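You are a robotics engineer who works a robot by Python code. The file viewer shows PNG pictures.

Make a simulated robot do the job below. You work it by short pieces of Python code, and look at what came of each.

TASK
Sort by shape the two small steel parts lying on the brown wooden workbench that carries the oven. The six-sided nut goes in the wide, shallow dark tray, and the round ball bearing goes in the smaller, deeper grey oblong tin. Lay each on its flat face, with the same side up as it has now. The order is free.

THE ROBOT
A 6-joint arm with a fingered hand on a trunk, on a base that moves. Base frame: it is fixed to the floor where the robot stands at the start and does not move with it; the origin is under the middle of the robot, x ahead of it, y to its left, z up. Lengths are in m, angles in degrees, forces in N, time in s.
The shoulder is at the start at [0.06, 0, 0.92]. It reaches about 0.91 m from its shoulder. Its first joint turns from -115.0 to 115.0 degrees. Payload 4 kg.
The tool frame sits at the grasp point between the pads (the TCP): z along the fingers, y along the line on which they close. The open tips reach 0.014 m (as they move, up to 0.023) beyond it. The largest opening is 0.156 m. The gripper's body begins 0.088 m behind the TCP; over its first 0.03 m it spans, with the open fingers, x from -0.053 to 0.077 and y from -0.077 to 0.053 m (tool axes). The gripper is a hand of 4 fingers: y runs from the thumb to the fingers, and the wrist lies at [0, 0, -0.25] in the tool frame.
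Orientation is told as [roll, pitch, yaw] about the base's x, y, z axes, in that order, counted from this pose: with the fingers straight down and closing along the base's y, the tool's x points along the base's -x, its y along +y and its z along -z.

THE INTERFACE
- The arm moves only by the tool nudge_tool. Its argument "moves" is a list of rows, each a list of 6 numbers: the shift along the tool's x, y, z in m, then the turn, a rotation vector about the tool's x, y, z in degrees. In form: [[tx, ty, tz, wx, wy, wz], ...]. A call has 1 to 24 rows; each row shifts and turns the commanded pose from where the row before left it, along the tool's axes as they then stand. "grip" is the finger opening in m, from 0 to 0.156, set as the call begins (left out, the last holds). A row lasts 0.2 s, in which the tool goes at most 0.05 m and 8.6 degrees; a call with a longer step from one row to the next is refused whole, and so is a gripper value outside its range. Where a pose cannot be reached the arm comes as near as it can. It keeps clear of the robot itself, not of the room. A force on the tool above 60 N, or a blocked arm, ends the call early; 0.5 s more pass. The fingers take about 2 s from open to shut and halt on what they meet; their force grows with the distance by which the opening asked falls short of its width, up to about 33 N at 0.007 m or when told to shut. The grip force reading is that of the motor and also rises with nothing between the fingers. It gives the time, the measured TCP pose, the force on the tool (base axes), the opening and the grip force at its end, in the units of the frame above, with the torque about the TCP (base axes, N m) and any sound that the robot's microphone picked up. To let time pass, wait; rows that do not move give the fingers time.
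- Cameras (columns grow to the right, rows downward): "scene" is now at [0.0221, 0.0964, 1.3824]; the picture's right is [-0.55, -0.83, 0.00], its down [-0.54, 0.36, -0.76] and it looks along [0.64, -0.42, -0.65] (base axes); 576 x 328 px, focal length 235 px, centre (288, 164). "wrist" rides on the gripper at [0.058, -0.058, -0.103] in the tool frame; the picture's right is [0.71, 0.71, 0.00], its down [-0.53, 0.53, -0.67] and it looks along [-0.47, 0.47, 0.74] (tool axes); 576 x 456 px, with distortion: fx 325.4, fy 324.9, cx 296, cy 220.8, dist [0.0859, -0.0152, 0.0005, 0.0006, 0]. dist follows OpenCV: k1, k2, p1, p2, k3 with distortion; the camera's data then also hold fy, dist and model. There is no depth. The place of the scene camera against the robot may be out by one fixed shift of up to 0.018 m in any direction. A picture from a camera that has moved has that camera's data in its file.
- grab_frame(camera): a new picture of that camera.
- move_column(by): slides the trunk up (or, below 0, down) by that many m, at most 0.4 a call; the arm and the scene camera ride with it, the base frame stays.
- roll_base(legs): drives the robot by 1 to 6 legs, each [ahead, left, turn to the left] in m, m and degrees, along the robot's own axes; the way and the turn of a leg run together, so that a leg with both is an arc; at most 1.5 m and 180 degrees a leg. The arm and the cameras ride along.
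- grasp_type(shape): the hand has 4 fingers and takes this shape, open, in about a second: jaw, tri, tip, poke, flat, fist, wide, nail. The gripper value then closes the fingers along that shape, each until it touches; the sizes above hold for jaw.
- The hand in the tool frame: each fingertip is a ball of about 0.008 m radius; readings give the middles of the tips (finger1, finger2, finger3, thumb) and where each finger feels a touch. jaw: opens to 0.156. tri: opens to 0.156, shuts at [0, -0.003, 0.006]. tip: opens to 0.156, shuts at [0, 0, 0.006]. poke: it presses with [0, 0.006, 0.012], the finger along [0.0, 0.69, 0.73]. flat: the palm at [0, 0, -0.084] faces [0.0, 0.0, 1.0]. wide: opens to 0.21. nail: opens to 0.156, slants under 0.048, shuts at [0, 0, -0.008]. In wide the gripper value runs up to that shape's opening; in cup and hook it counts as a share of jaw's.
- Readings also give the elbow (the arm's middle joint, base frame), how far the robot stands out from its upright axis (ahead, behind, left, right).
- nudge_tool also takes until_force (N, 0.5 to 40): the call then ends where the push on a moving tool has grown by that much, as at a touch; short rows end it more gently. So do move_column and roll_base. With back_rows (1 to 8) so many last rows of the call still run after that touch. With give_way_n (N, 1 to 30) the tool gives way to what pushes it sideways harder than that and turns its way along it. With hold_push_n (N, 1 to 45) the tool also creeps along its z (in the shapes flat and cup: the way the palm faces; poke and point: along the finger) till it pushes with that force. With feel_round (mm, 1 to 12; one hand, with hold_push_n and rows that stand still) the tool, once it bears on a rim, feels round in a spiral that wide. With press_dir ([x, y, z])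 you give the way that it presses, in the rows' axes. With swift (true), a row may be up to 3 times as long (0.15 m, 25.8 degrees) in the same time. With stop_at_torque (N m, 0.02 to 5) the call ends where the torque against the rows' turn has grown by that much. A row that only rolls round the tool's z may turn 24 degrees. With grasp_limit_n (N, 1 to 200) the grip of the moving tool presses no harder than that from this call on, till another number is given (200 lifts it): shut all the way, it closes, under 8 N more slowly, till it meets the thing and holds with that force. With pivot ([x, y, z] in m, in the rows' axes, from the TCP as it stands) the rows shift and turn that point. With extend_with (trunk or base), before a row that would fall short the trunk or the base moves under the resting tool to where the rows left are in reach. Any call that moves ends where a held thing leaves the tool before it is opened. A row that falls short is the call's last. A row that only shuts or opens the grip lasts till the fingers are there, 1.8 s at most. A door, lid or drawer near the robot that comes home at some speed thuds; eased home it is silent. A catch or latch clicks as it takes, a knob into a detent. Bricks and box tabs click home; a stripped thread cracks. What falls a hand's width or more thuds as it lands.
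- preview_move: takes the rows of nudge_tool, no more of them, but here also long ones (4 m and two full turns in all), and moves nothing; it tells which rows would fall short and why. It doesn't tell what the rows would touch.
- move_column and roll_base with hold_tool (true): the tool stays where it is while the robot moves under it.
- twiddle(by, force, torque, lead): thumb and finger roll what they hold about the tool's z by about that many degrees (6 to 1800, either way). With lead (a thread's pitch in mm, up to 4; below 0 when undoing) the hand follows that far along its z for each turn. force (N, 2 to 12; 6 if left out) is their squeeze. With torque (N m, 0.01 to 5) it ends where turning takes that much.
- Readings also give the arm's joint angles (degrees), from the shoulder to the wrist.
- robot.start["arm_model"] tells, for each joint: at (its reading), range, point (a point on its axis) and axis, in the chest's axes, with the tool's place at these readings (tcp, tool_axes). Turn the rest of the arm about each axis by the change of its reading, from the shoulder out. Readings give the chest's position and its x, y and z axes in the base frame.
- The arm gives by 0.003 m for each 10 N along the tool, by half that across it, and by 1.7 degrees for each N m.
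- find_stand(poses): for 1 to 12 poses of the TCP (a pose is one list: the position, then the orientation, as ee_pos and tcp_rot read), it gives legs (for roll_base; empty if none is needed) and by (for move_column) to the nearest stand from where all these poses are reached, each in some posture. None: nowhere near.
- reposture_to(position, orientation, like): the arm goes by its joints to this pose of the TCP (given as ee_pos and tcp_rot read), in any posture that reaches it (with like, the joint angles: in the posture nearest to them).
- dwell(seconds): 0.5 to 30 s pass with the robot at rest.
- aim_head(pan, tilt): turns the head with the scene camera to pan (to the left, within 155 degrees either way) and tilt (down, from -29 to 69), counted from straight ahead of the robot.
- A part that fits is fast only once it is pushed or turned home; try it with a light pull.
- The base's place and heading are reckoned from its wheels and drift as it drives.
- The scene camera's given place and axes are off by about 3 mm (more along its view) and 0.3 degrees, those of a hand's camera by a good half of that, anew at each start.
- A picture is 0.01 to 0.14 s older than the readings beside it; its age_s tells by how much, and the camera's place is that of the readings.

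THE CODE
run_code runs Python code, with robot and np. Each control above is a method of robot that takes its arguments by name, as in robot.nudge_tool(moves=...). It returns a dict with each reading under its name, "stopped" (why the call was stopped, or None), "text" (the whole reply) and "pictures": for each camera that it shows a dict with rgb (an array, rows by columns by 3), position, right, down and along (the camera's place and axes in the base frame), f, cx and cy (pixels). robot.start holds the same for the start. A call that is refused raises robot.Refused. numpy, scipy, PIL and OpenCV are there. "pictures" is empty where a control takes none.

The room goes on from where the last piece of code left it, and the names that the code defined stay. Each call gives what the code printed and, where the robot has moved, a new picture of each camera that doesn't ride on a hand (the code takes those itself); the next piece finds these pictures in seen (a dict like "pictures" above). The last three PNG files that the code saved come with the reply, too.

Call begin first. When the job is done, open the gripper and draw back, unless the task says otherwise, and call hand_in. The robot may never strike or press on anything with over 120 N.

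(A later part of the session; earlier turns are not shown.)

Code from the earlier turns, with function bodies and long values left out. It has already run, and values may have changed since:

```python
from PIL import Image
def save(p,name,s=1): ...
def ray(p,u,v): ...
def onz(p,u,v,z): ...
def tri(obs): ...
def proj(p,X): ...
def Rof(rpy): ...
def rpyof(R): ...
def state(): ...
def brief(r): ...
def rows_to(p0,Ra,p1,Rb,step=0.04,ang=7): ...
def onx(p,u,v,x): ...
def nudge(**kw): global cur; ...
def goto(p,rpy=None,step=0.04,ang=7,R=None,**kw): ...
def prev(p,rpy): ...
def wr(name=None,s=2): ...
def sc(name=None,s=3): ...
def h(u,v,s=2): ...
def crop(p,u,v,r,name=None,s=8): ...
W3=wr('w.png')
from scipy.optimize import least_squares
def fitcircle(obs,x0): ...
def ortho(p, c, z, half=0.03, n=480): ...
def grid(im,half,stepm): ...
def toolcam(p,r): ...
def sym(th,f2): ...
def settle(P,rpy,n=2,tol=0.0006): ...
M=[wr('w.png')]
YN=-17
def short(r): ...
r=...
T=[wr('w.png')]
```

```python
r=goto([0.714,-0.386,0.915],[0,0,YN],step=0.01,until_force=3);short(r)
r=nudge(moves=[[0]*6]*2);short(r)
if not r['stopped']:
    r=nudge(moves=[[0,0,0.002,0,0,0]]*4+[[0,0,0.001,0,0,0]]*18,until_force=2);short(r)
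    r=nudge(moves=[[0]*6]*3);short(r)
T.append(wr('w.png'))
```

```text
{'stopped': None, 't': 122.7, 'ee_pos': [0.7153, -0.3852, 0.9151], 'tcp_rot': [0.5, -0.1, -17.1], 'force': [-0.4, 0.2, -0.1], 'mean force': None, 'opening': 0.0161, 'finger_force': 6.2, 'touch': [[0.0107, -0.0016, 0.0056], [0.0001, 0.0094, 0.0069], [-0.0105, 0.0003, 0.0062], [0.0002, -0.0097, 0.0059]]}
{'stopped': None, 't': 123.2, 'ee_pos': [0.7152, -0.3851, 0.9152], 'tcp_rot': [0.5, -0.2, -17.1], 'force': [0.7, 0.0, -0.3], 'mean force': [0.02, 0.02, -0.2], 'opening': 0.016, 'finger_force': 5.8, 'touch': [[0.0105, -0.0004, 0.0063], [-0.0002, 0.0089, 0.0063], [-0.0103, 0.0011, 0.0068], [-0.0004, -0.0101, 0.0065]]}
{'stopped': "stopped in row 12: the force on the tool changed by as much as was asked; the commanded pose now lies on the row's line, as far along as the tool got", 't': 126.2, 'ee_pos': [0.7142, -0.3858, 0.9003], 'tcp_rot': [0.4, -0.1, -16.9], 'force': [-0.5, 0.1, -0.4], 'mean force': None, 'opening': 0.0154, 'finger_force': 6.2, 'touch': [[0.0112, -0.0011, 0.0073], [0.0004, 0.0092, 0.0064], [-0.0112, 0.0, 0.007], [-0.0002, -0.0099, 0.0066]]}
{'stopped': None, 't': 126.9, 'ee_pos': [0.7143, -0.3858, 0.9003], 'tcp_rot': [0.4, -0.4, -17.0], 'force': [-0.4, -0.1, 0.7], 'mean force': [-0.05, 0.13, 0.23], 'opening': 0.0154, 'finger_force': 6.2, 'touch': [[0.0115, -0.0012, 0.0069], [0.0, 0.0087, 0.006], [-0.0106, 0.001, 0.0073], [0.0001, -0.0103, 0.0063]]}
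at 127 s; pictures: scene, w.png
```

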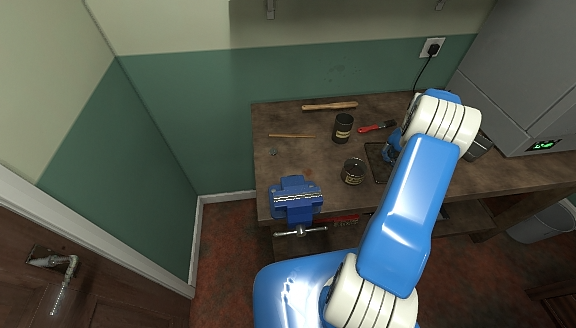

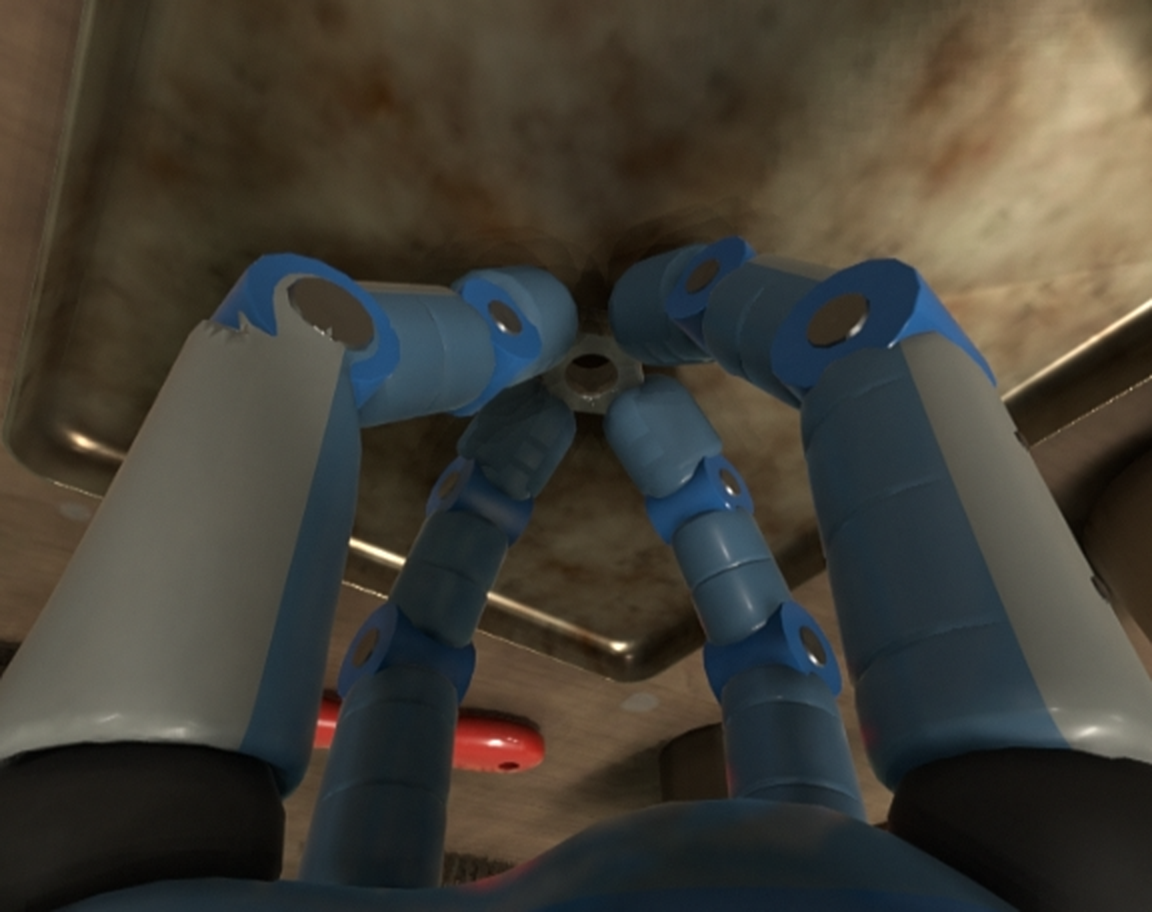

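```python
def feel_down(n=8,d=0.0007,thr=1.3):
    for i in range(n):
        r=nudge(moves=[[0,0,d,0,0,0]]+[[0]*6]*4)
        print(r['ee_pos'],r.get('mean force'),r['opening'],r['stopped'])
        if r['stopped'] or r['mean force'][2]>thr: break
    return r
r=feel_down();short(r)
T.append(wr('w.png'))
```

```text
[0.7142, -0.3858, 0.9001] [-0.03, -0.03, 2.27] 0.0155 None
{'stopped': None, 't': 128.0, 'ee_pos': [0.7142, -0.3858, 0.9001], 'tcp_rot': [0.3, -0.2, -17.0], 'force': [0.0, -0.4, 1.5], 'mean force': [-0.03, -0.03, 2.27], 'opening': 0.0155, 'finger_force': 6.0, 'touch': [[0.0115, -0.0016, 0.0084], [0.0003, 0.0089, 0.0063], [-0.011, 0.0002, 0.0066], [-0.0003, -0.0099, 0.0059]]}
at 128 s; pictures: scene, w.png
```

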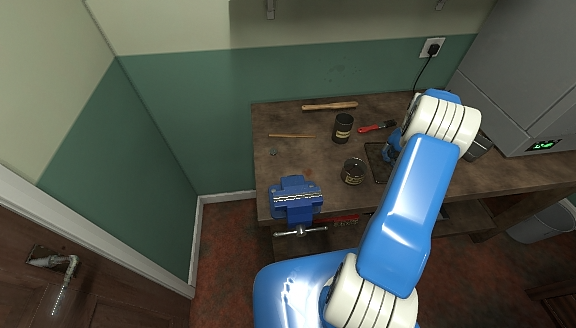

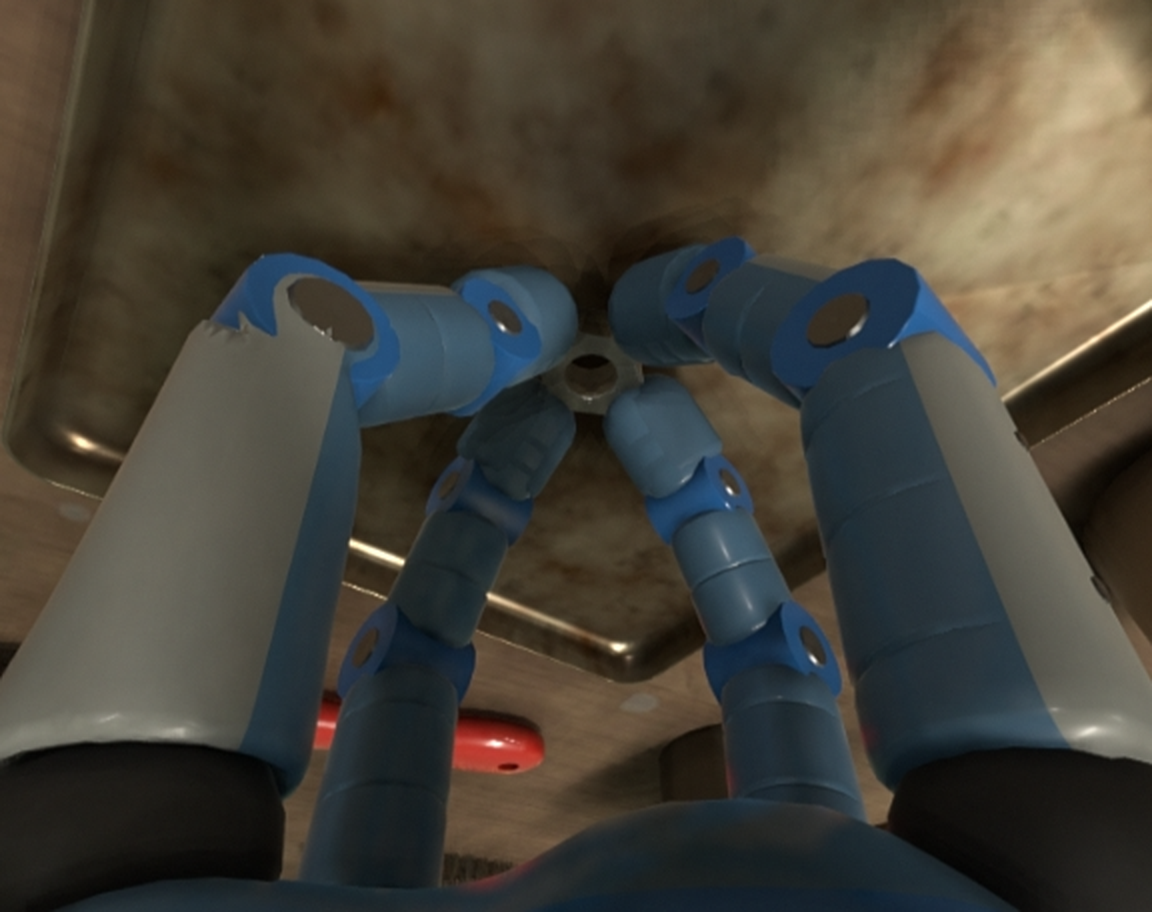

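```python
r=nudge(moves=[[0,0,-0.0007,0,0,0]]+[[0]*6]*2);short(r)
r=nudge(moves=[[0]*6]*6,grip=0.034);short(r)
T.append(wr('w.png'))
r=nudge(moves=[[0,0,-0.005,0,0,0]]*4+[[0,0,-0.015,0,0,0]]*4+[[0]*6]*2);short(r)
T.append(wr('w2.png'))
```

```text
{'stopped': None, 't': 128.7, 'ee_pos': [0.7141, -0.3857, 0.9002], 'tcp_rot': [0.4, -0.2, -16.9], 'force': [-0.6, 0.7, 0.0], 'mean force': [0.43, 0.26, 0.75], 'opening': 0.0155, 'finger_force': 5.8, 'touch': [[0.0116, -0.0009, 0.0071], [-0.0003, 0.0084, 0.0061], [-0.0114, -0.0005, 0.007], [-0.0004, -0.0102, 0.0064]]}
{'stopped': None, 't': 131.1, 'ee_pos': [0.7141, -0.3858, 0.9002], 'tcp_rot': [0.3, -0.3, -17.0], 'force': [0.6, 0.0, 1.1], 'mean force': [-0.08, 0.29, 0.5], 'opening': 0.0327, 'finger_force': 0.0, 'touch': None}
{'stopped': None, 't': 133.2, 'ee_pos': [0.7143, -0.3867, 0.9799], 'tcp_rot': [0.3, -0.3, -17.0], 'force': [0.2, -0.2, 0.5], 'mean force': [0.0, 0.45, 0.15], 'opening': 0.0327, 'finger_force': 0.1, 'touch': None}
at 133 s; pictures: scene, w.png, w2.png
```

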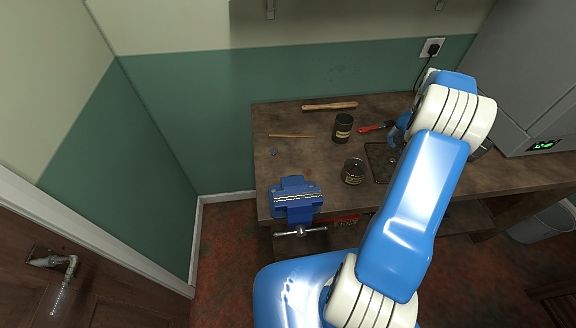

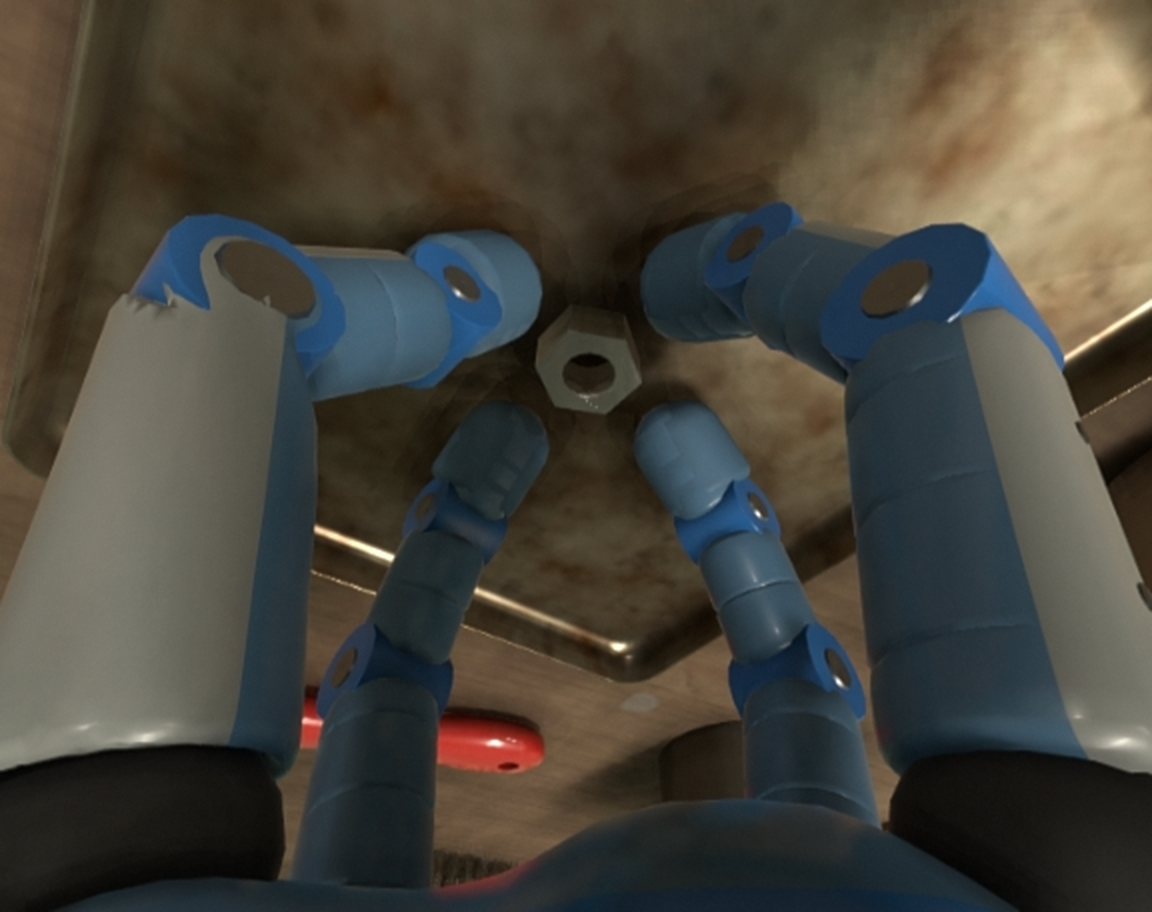

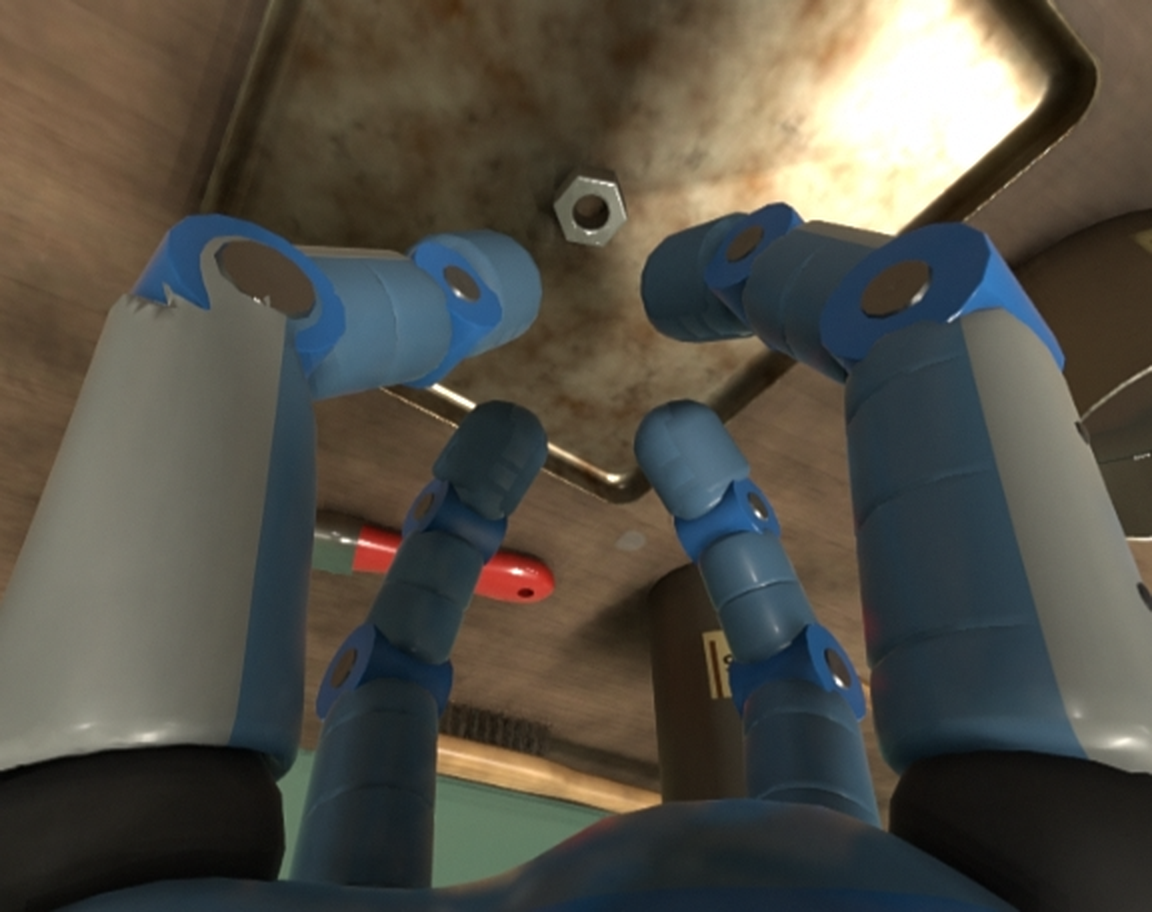

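```python
r=goto([0.70,-0.40,1.07],[0,0,YN]);short(r)
r=nudge(moves=[[0]*6],grip=0.156,grasp_limit_n=200)
K=[]
for P,yaw in [([0.70,-0.44,1.06],-128),([0.56,-0.55,1.06],-85)]:
    print(prev(P,[0,0,yaw]))
    r=goto(P,[0,0,yaw]);r=nudge(moves=[[0]*6]*2);short(r)
    K.append(wr('k%d.png'%len(K)))
```

```text
{'stopped': None, 't': 134.3, 'ee_pos': [0.6989, -0.4004, 1.0722], 'tcp_rot': [-0.3, 0.0, -16.9], 'force': [0.1, 0.5, -0.2], 'mean force': None, 'opening': 0.0327, 'finger_force': 0.1, 'touch': None}
every row is in reach
fingertips at the last pose, as now bent (base frame): [[0.753, -0.373, 1.054], [0.767, -0.494, 1.054], [0.647, -0.508, 1.054], [0.632, -0.387, 1.053]]
{'stopped': None, 't': 140.2, 'ee_pos': [0.7015, -0.4407, 1.0578], 'tcp_rot': [0.0, 0.1, -128.4], 'force': [0.3, 0.5, -1.0], 'mean force': [-0.29, -0.55, -0.14], 'opening': 0.156, 'finger_force': 0.0, 'touch': None}
every row is in reach
fingertips at the last pose, as now bent (base frame): [[0.551, -0.464, 1.056], [0.645, -0.542, 1.055], [0.567, -0.636, 1.055], [0.474, -0.558, 1.054]]
{'stopped': None, 't': 142.7, 'ee_pos': [0.5583, -0.5499, 1.061], 'tcp_rot': [-0.1, 0.3, -84.7], 'force': [0.1, -0.1, 0.1], 'mean force': [0.1, -0.15, -0.05], 'opening': 0.156, 'finger_force': 0.0, 'touch': None}
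at 143 s; pictures: scene, k0.png, k1.png
```

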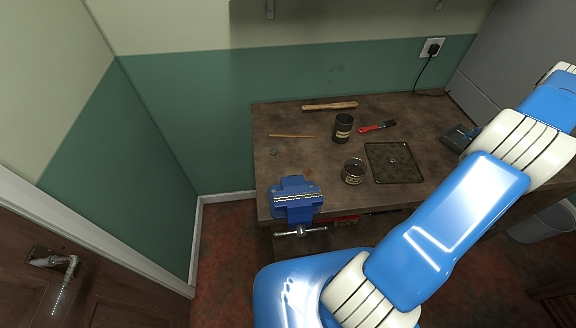

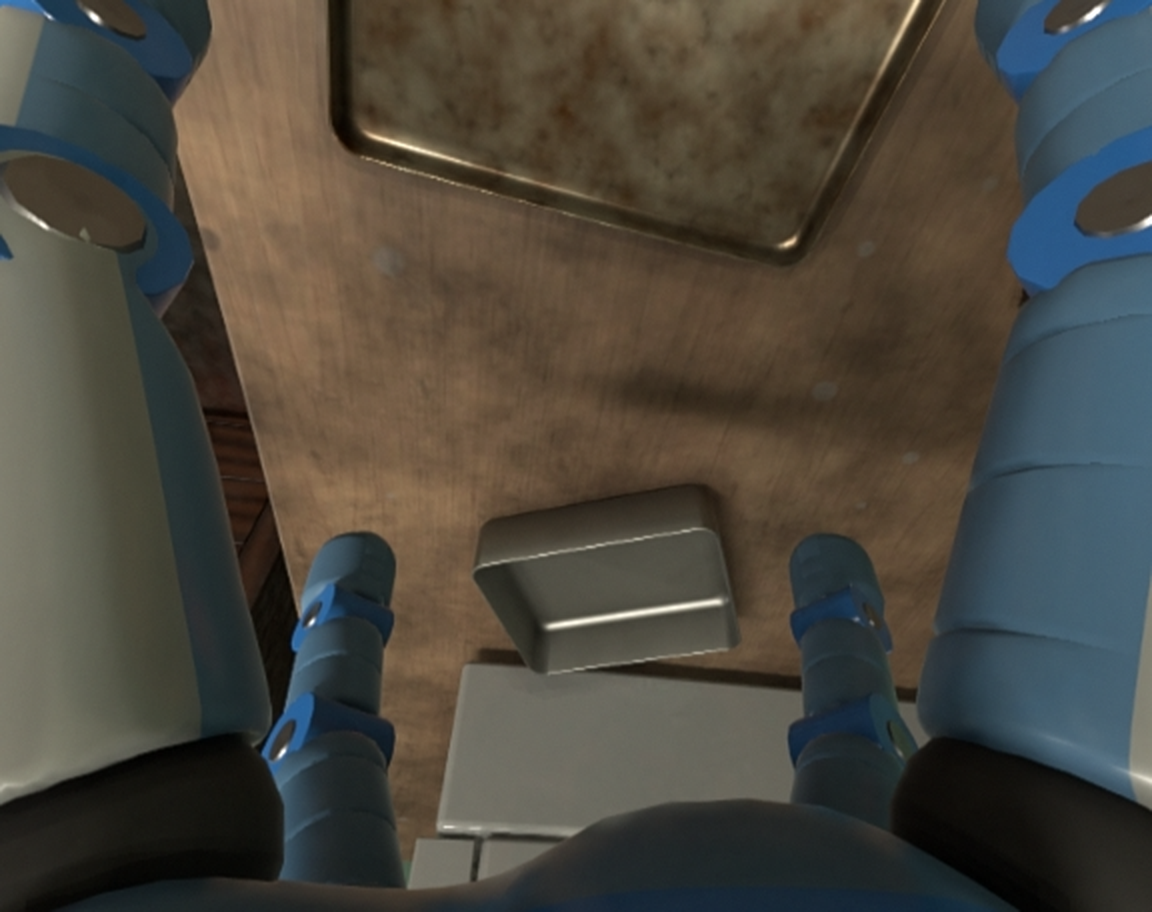

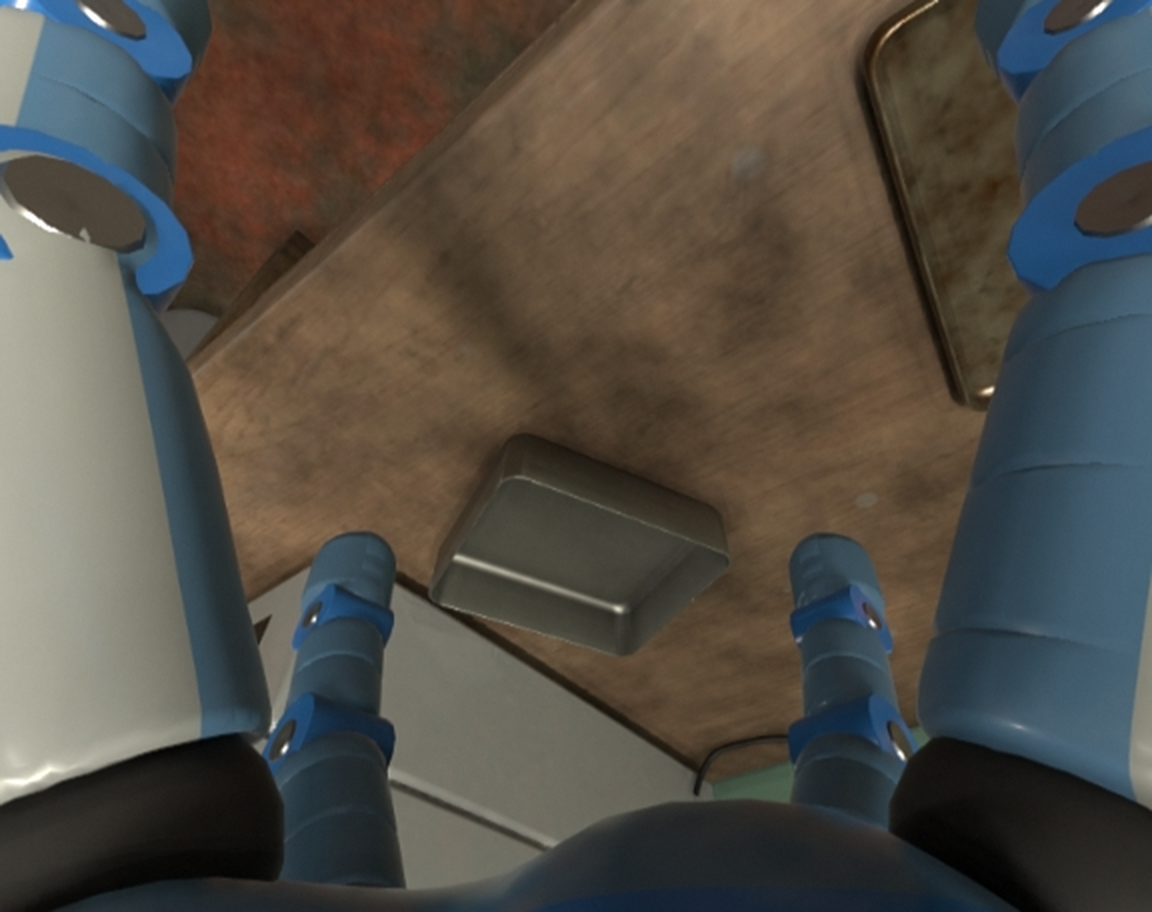

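```python
def fitrect(obs,x0):
    def f(x):
        out=[];c,s=np.cos(x[3]),np.sin(x[3])
        for p,pts in obs:
            for uv in pts:
                X=onz(p,*h(*uv),x[2]);d=X[:2]-x[:2]
                a=abs(c*d[0]+s*d[1])-x[4];b=abs(-s*d[0]+c*d[1])-x[5]
                out.append(max(a,b))
        return out
    s=least_squares(f,x0);return s.x,np.abs(s.fun).max()
obsK=[(K[0],[(510,561),(600,545),(690,530),(722,555),(736,625),(710,652),(570,671),(520,652),(485,592)]),
      (K[1],[(540,483),(620,514),(705,546),(715,579),(645,642),(600,649),(460,611),(443,572),(490,497)])]
xt,e=fitrect(obsK,[0.745,-0.72,0.925,0.3,0.075,0.055]);print(xt,np.degrees(xt[3]),e)
print('oven corner',tri([(K[0],*h(466,664)),(W3,*h(520,575))]))
for p,uv in [(K[0],(466,664)),(K[0],(795,688)),(K[1],(400,584)),(K[1],(695,770))]: print(onz(p,*h(*uv),0.89))
Image.fromarray(np.hstack([grid(ortho(p,xt[:2],xt[2],0.15,720),0.15,0.05) for p in K])).save('c.png')
```

```text
[ 0.74829516 -0.71969955  0.91640571  0.37809054  0.0754798   0.06571567] 21.662992308706595 0.0014824608800542705
oven corner (array([ 0.64785458, -0.83180401,  0.89415674]), [0.00269656784603021, 0.0026965678460302003])
[ 0.64775337 -0.84447803  0.89      ]
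[ 0.91630791 -0.84882464  0.89      ]
[ 0.70075762 -0.84054484  0.89      ]
[ 1.08649847 -0.85493428  0.89      ]
at 143 s; pictures: c.png
```

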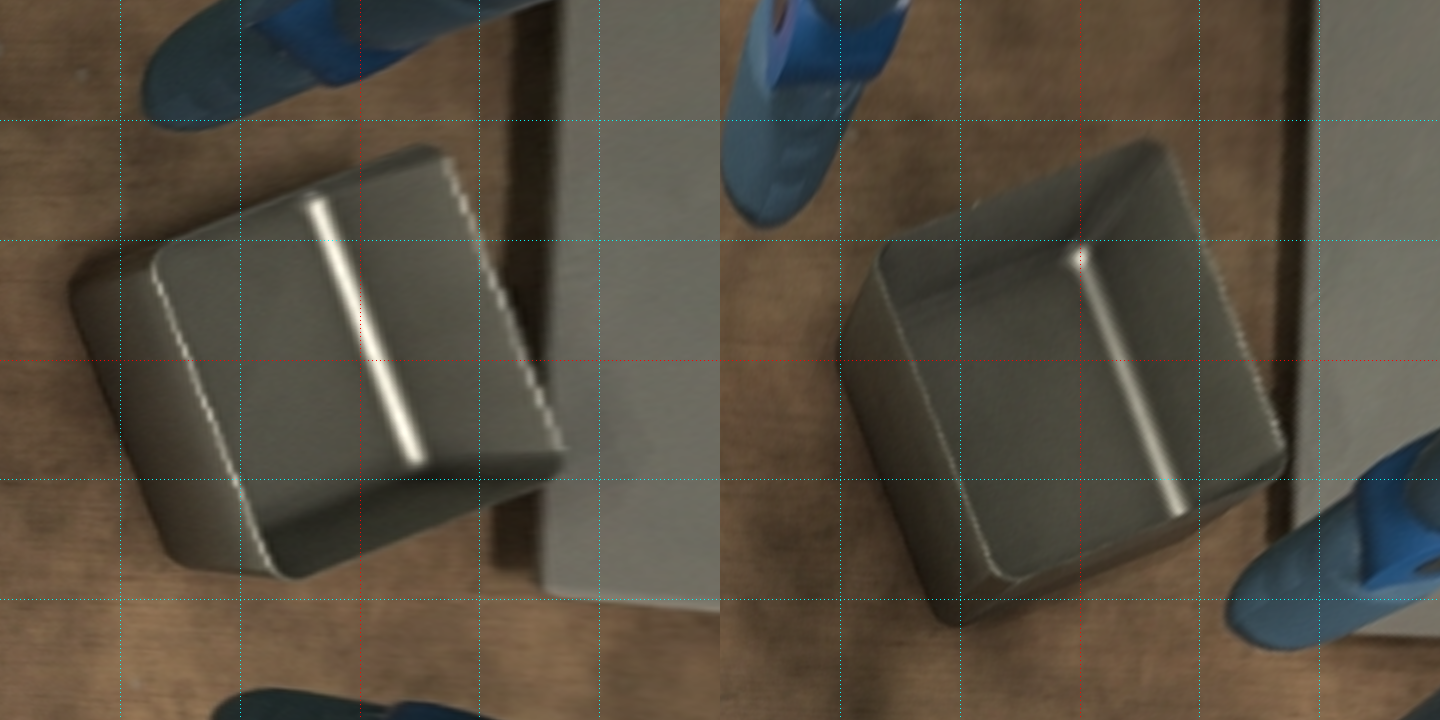

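```python
r=goto([0.78,0.04,1.07],[0,0,-45]);r=nudge(moves=[[0]*6]*2);short(r)
B=[wr('b0.png')]
YB=-113.3
r=goto([0.842,0.069,1.0],[0,0,YB],step=0.02);r=nudge(moves=[[0]*6]*2,grip=0.048);r=nudge(moves=[[0]*6]*8);short(r)
B.append(wr('b1.png'))
Xb=np.array([0.844,0.069,0.888])
Image.fromarray(np.hstack([grid(ortho(p,Xb,Xb[2]),0.03,0.01) for p in B])).save('c.png')
```

```text
{'stopped': None, 't': 147.1, 'ee_pos': [0.7824, 0.0384, 1.0682], 'tcp_rot': [0.1, 0.1, -45.1], 'force': [-0.1, 0.8, 0.7], 'mean force': [-0.05, 0.02, 0.14], 'opening': 0.156, 'finger_force': 0.0, 'touch': None}
{'stopped': None, 't': 153.9, 'ee_pos': [0.8431, 0.0691, 1.0001], 'tcp_rot': [0.4, -0.4, -113.3], 'force': [-0.5, -0.4, 0.8], 'mean force': [-0.03, 0.13, 0.23], 'opening': 0.0475, 'finger_force': 0.1, 'touch': None}
at 154 s; pictures: scene, b0.png, b1.png, c.png
```

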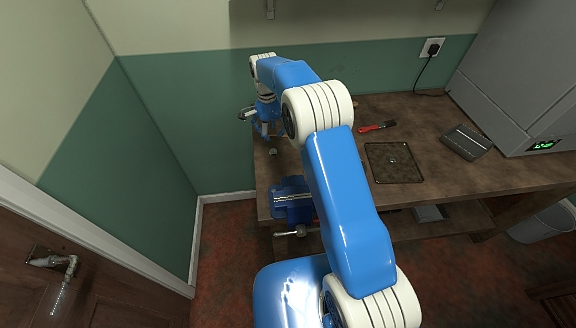

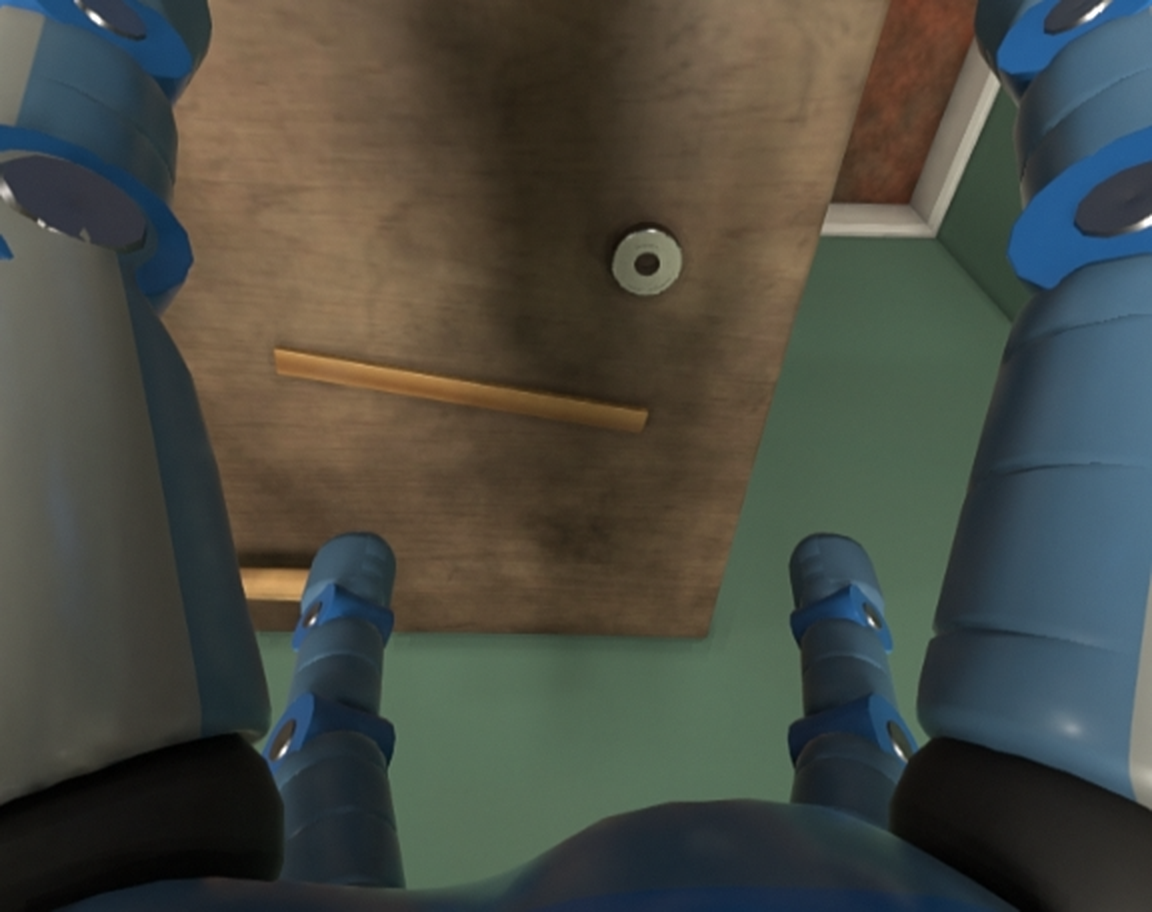

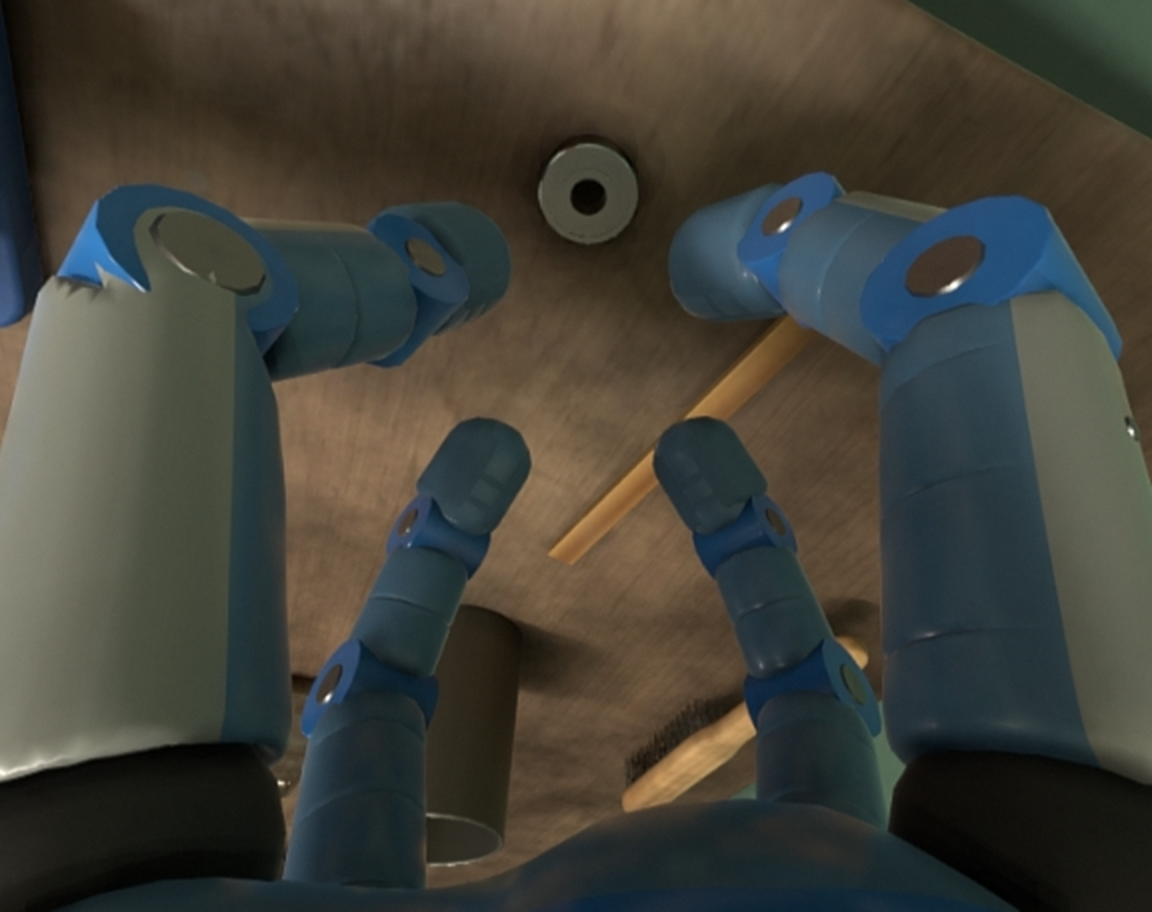

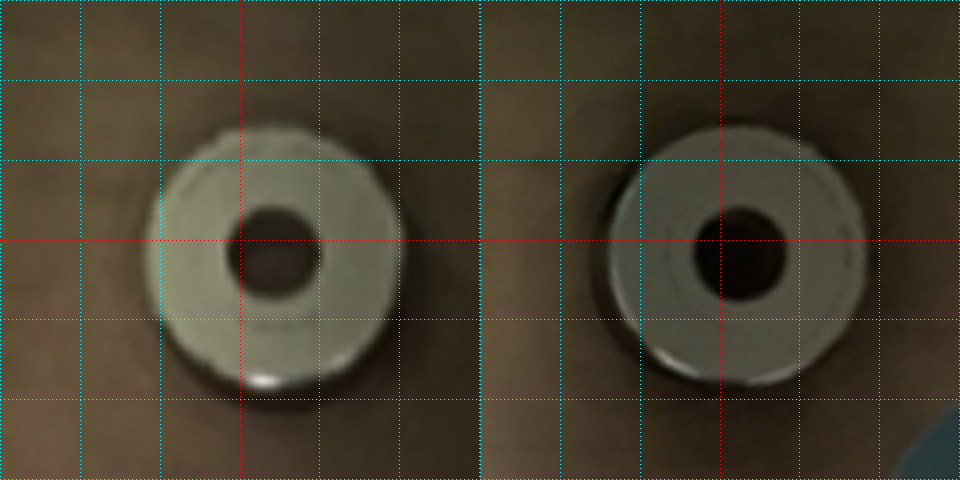

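```python
Xb=np.array([0.8422,0.0662,0.888])
r=goto([Xb[0],Xb[1],0.916],[0,0,YB],step=0.008,until_force=3);short(r)
r=nudge(moves=[[0]*6]*2);short(r)
B.append(wr('w.png'))
Image.fromarray(grid(ortho(B[-1],Xb,Xb[2]),0.03,0.01)).save('c.png')
```

```text
{'stopped': None, 't': 157.9, 'ee_pos': [0.8415, 0.0666, 0.9168], 'tcp_rot': [-0.3, 0.1, -113.2], 'force': [-0.4, 0.0, 0.6], 'mean force': None, 'opening': 0.0475, 'finger_force': 0.1, 'touch': None}
{'stopped': None, 't': 158.3, 'ee_pos': [0.8415, 0.0666, 0.9168], 'tcp_rot': [-0.3, 0.1, -113.2], 'force': [-0.8, -0.2, 0.3], 'mean force': [0.11, 0.07, -0.31], 'opening': 0.0475, 'finger_force': 0.0, 'touch': None}
at 158 s; pictures: scene, w.png, c.png
```

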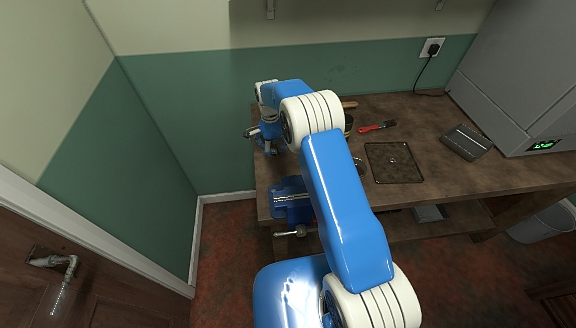

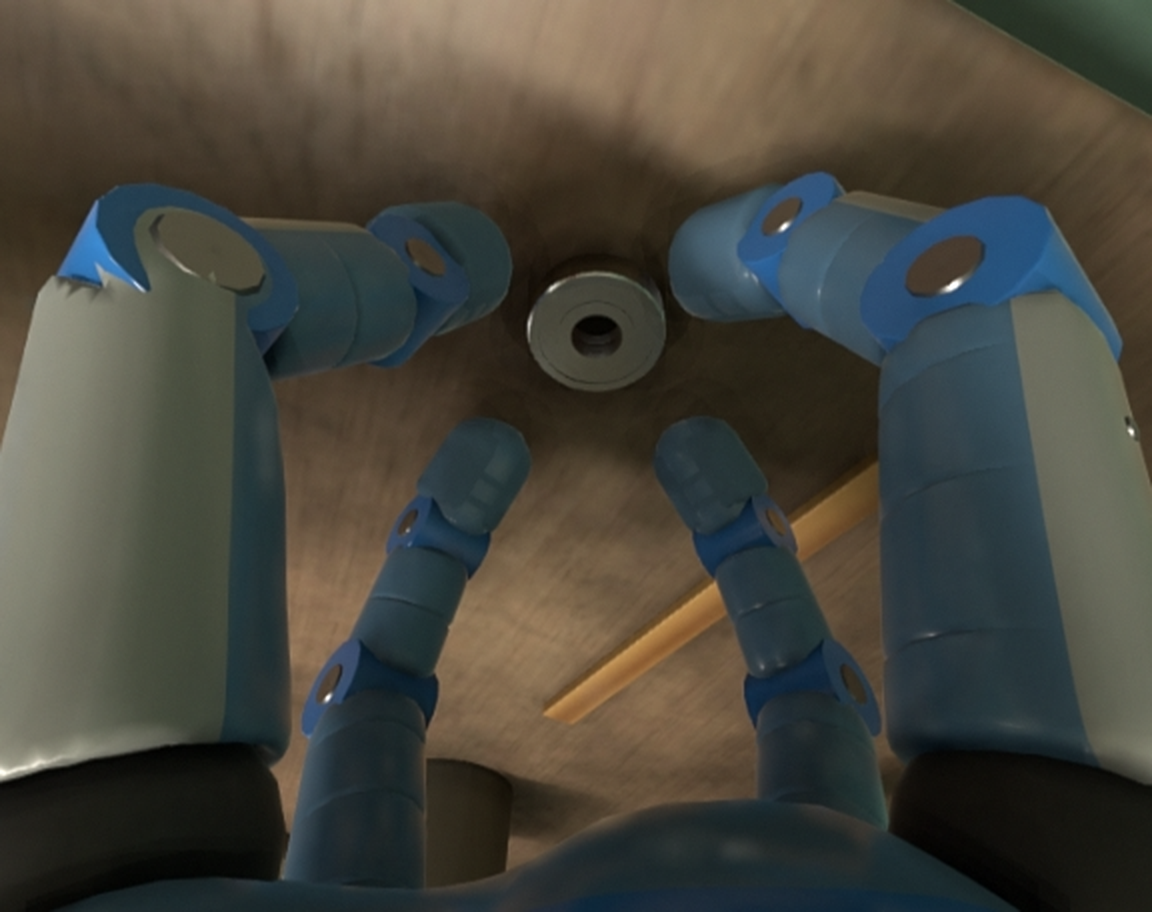

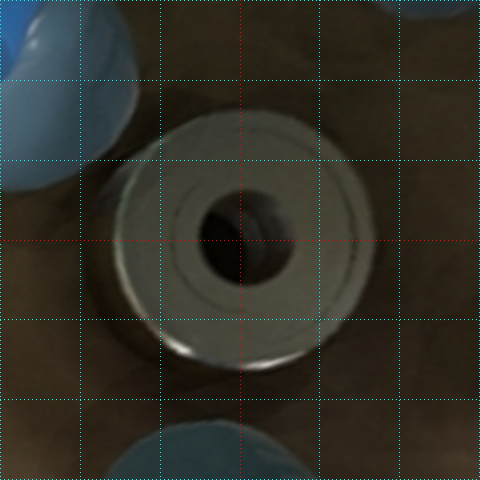

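```python
r=goto([0.8425,0.0662,0.904],[0,0,YB],step=0.003,until_force=3);short(r)
r=nudge(moves=[[0,0,0.001,0,0,0]]*14,until_force=2.5);short(r)
r=nudge(moves=[[0]*6]*3);short(r)
B.append(wr('w.png'))
```

```text
{'stopped': None, 't': 159.6, 'ee_pos': [0.8437, 0.0664, 0.9034], 'tcp_rot': [-0.3, 0.1, -113.2], 'force': [0.2, -0.8, -0.1], 'mean force': None, 'opening': 0.0475, 'finger_force': 0.0, 'touch': None}
{'stopped': "stopped in row 11: the force on the tool changed by as much as was asked; the commanded pose now lies on the row's line, as far along as the tool got", 't': 162.3, 'ee_pos': [0.8411, 0.0664, 0.8958], 'tcp_rot': [-0.3, 0.1, -113.2], 'force': [-0.3, 1.1, 0.1], 'mean force': None, 'opening': 0.0481, 'finger_force': 0.1, 'touch': None}
{'stopped': None, 't': 162.9, 'ee_pos': [0.8414, 0.0664, 0.8957], 'tcp_rot': [-0.3, 0.1, -113.2], 'force': [0.4, -0.1, -0.3], 'mean force': [-0.27, -0.02, 0.27], 'opening': 0.0479, 'finger_force': 0.1, 'touch': None}
at 163 s; pictures: scene, w.png
```

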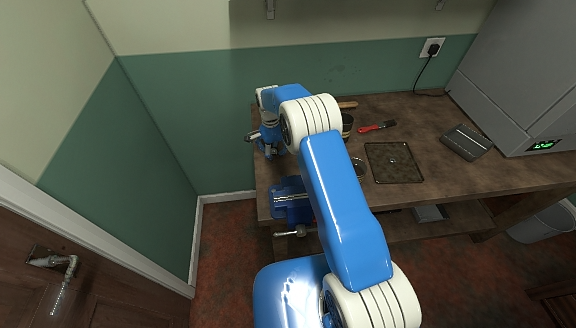

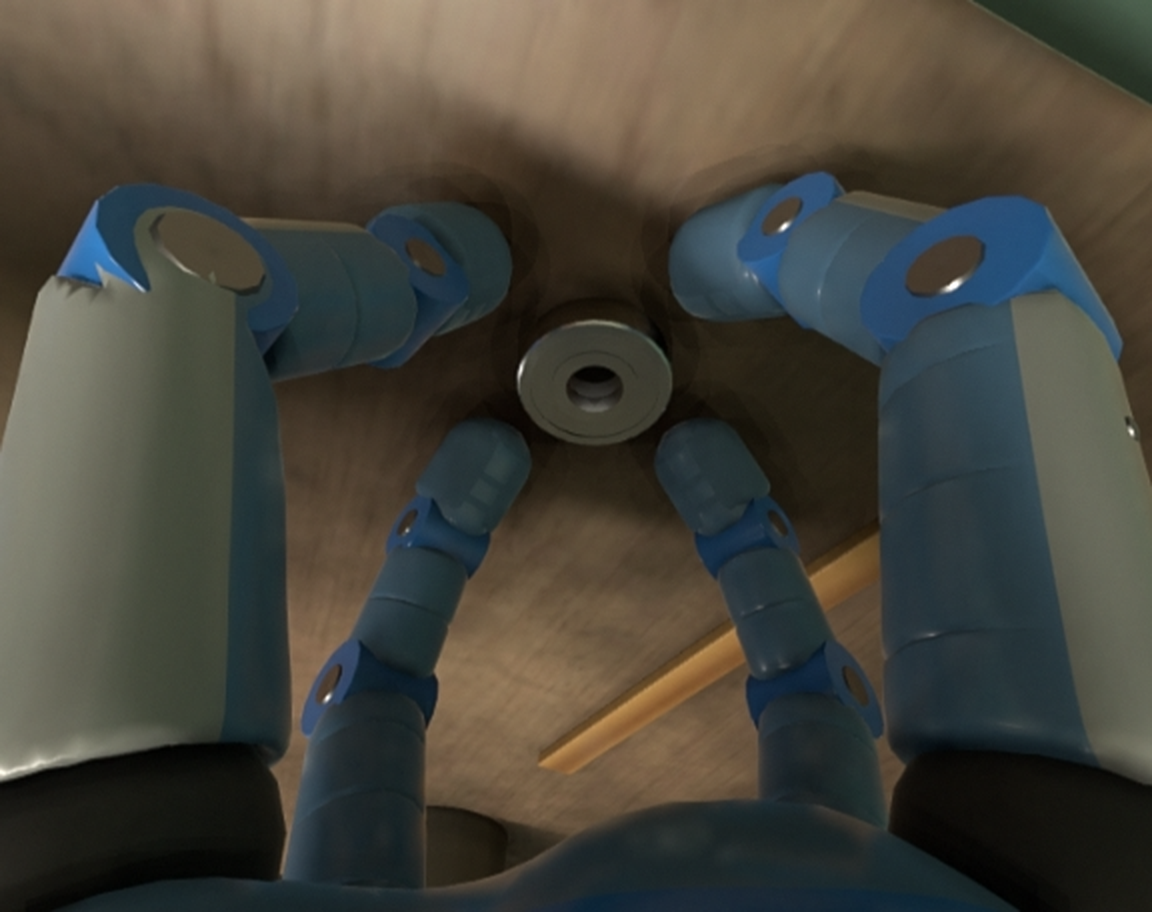

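```python
r=nudge(moves=[[0]*6]*8,grip=0.0,grasp_limit_n=7,hold_push_n=2);short(r)
B.append(wr('w.png'))
if r.get('touch') and 0.026<r['opening']<0.035:
    r=nudge(moves=[[0,0,-0.003,0,0,0]]*4+[[0]*6]*3);short(r)
    r=robot.dwell(seconds=3);cur=r;short(r)
    B.append(wr('w2.png'))
```

```text
{'stopped': None, 't': 166.5, 'ee_pos': [0.8411, 0.0661, 0.8953], 'tcp_rot': [-0.3, 0.0, -113.2], 'force': [-0.5, 0.3, 2.4], 'mean force': [0.12, -0.35, 2.19], 'opening': 0.0276, 'finger_force': 7.2, 'touch': [[0.0162, -0.0001, 0.0075], [0.0001, 0.0158, 0.0063], [-0.0176, 0.0002, 0.0079], [-0.0008, -0.0151, 0.006]]}
{'stopped': None, 't': 168.0, 'ee_pos': [0.8417, 0.066, 0.9069], 'tcp_rot': [-0.3, 0.1, -113.2], 'force': [-0.1, 0.2, 0.5], 'mean force': [-0.06, 0.11, -0.09], 'opening': 0.0275, 'finger_force': 7.0, 'touch': [[0.015, 0.0, 0.0057], [-0.0003, 0.0165, 0.0056], [-0.0152, 0.0002, 0.0062], [0.0001, -0.0142, 0.0057]]}
{'stopped': None, 't': 171.0, 'ee_pos': [0.8417, 0.0661, 0.9068], 'tcp_rot': [-0.3, 0.1, -113.2], 'force': [0.9, -0.3, 0.7], 'mean force': [-0.07, -0.04, -0.43], 'opening': 0.0275, 'finger_force': 6.8, 'touch': [[0.0147, 0.0, 0.0053], [0.0009, 0.0166, 0.0062], [-0.016, 0.0004, 0.006], [0.0001, -0.0145, 0.0052]]}
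at 171 s; pictures: scene, w.png, w2.png
```

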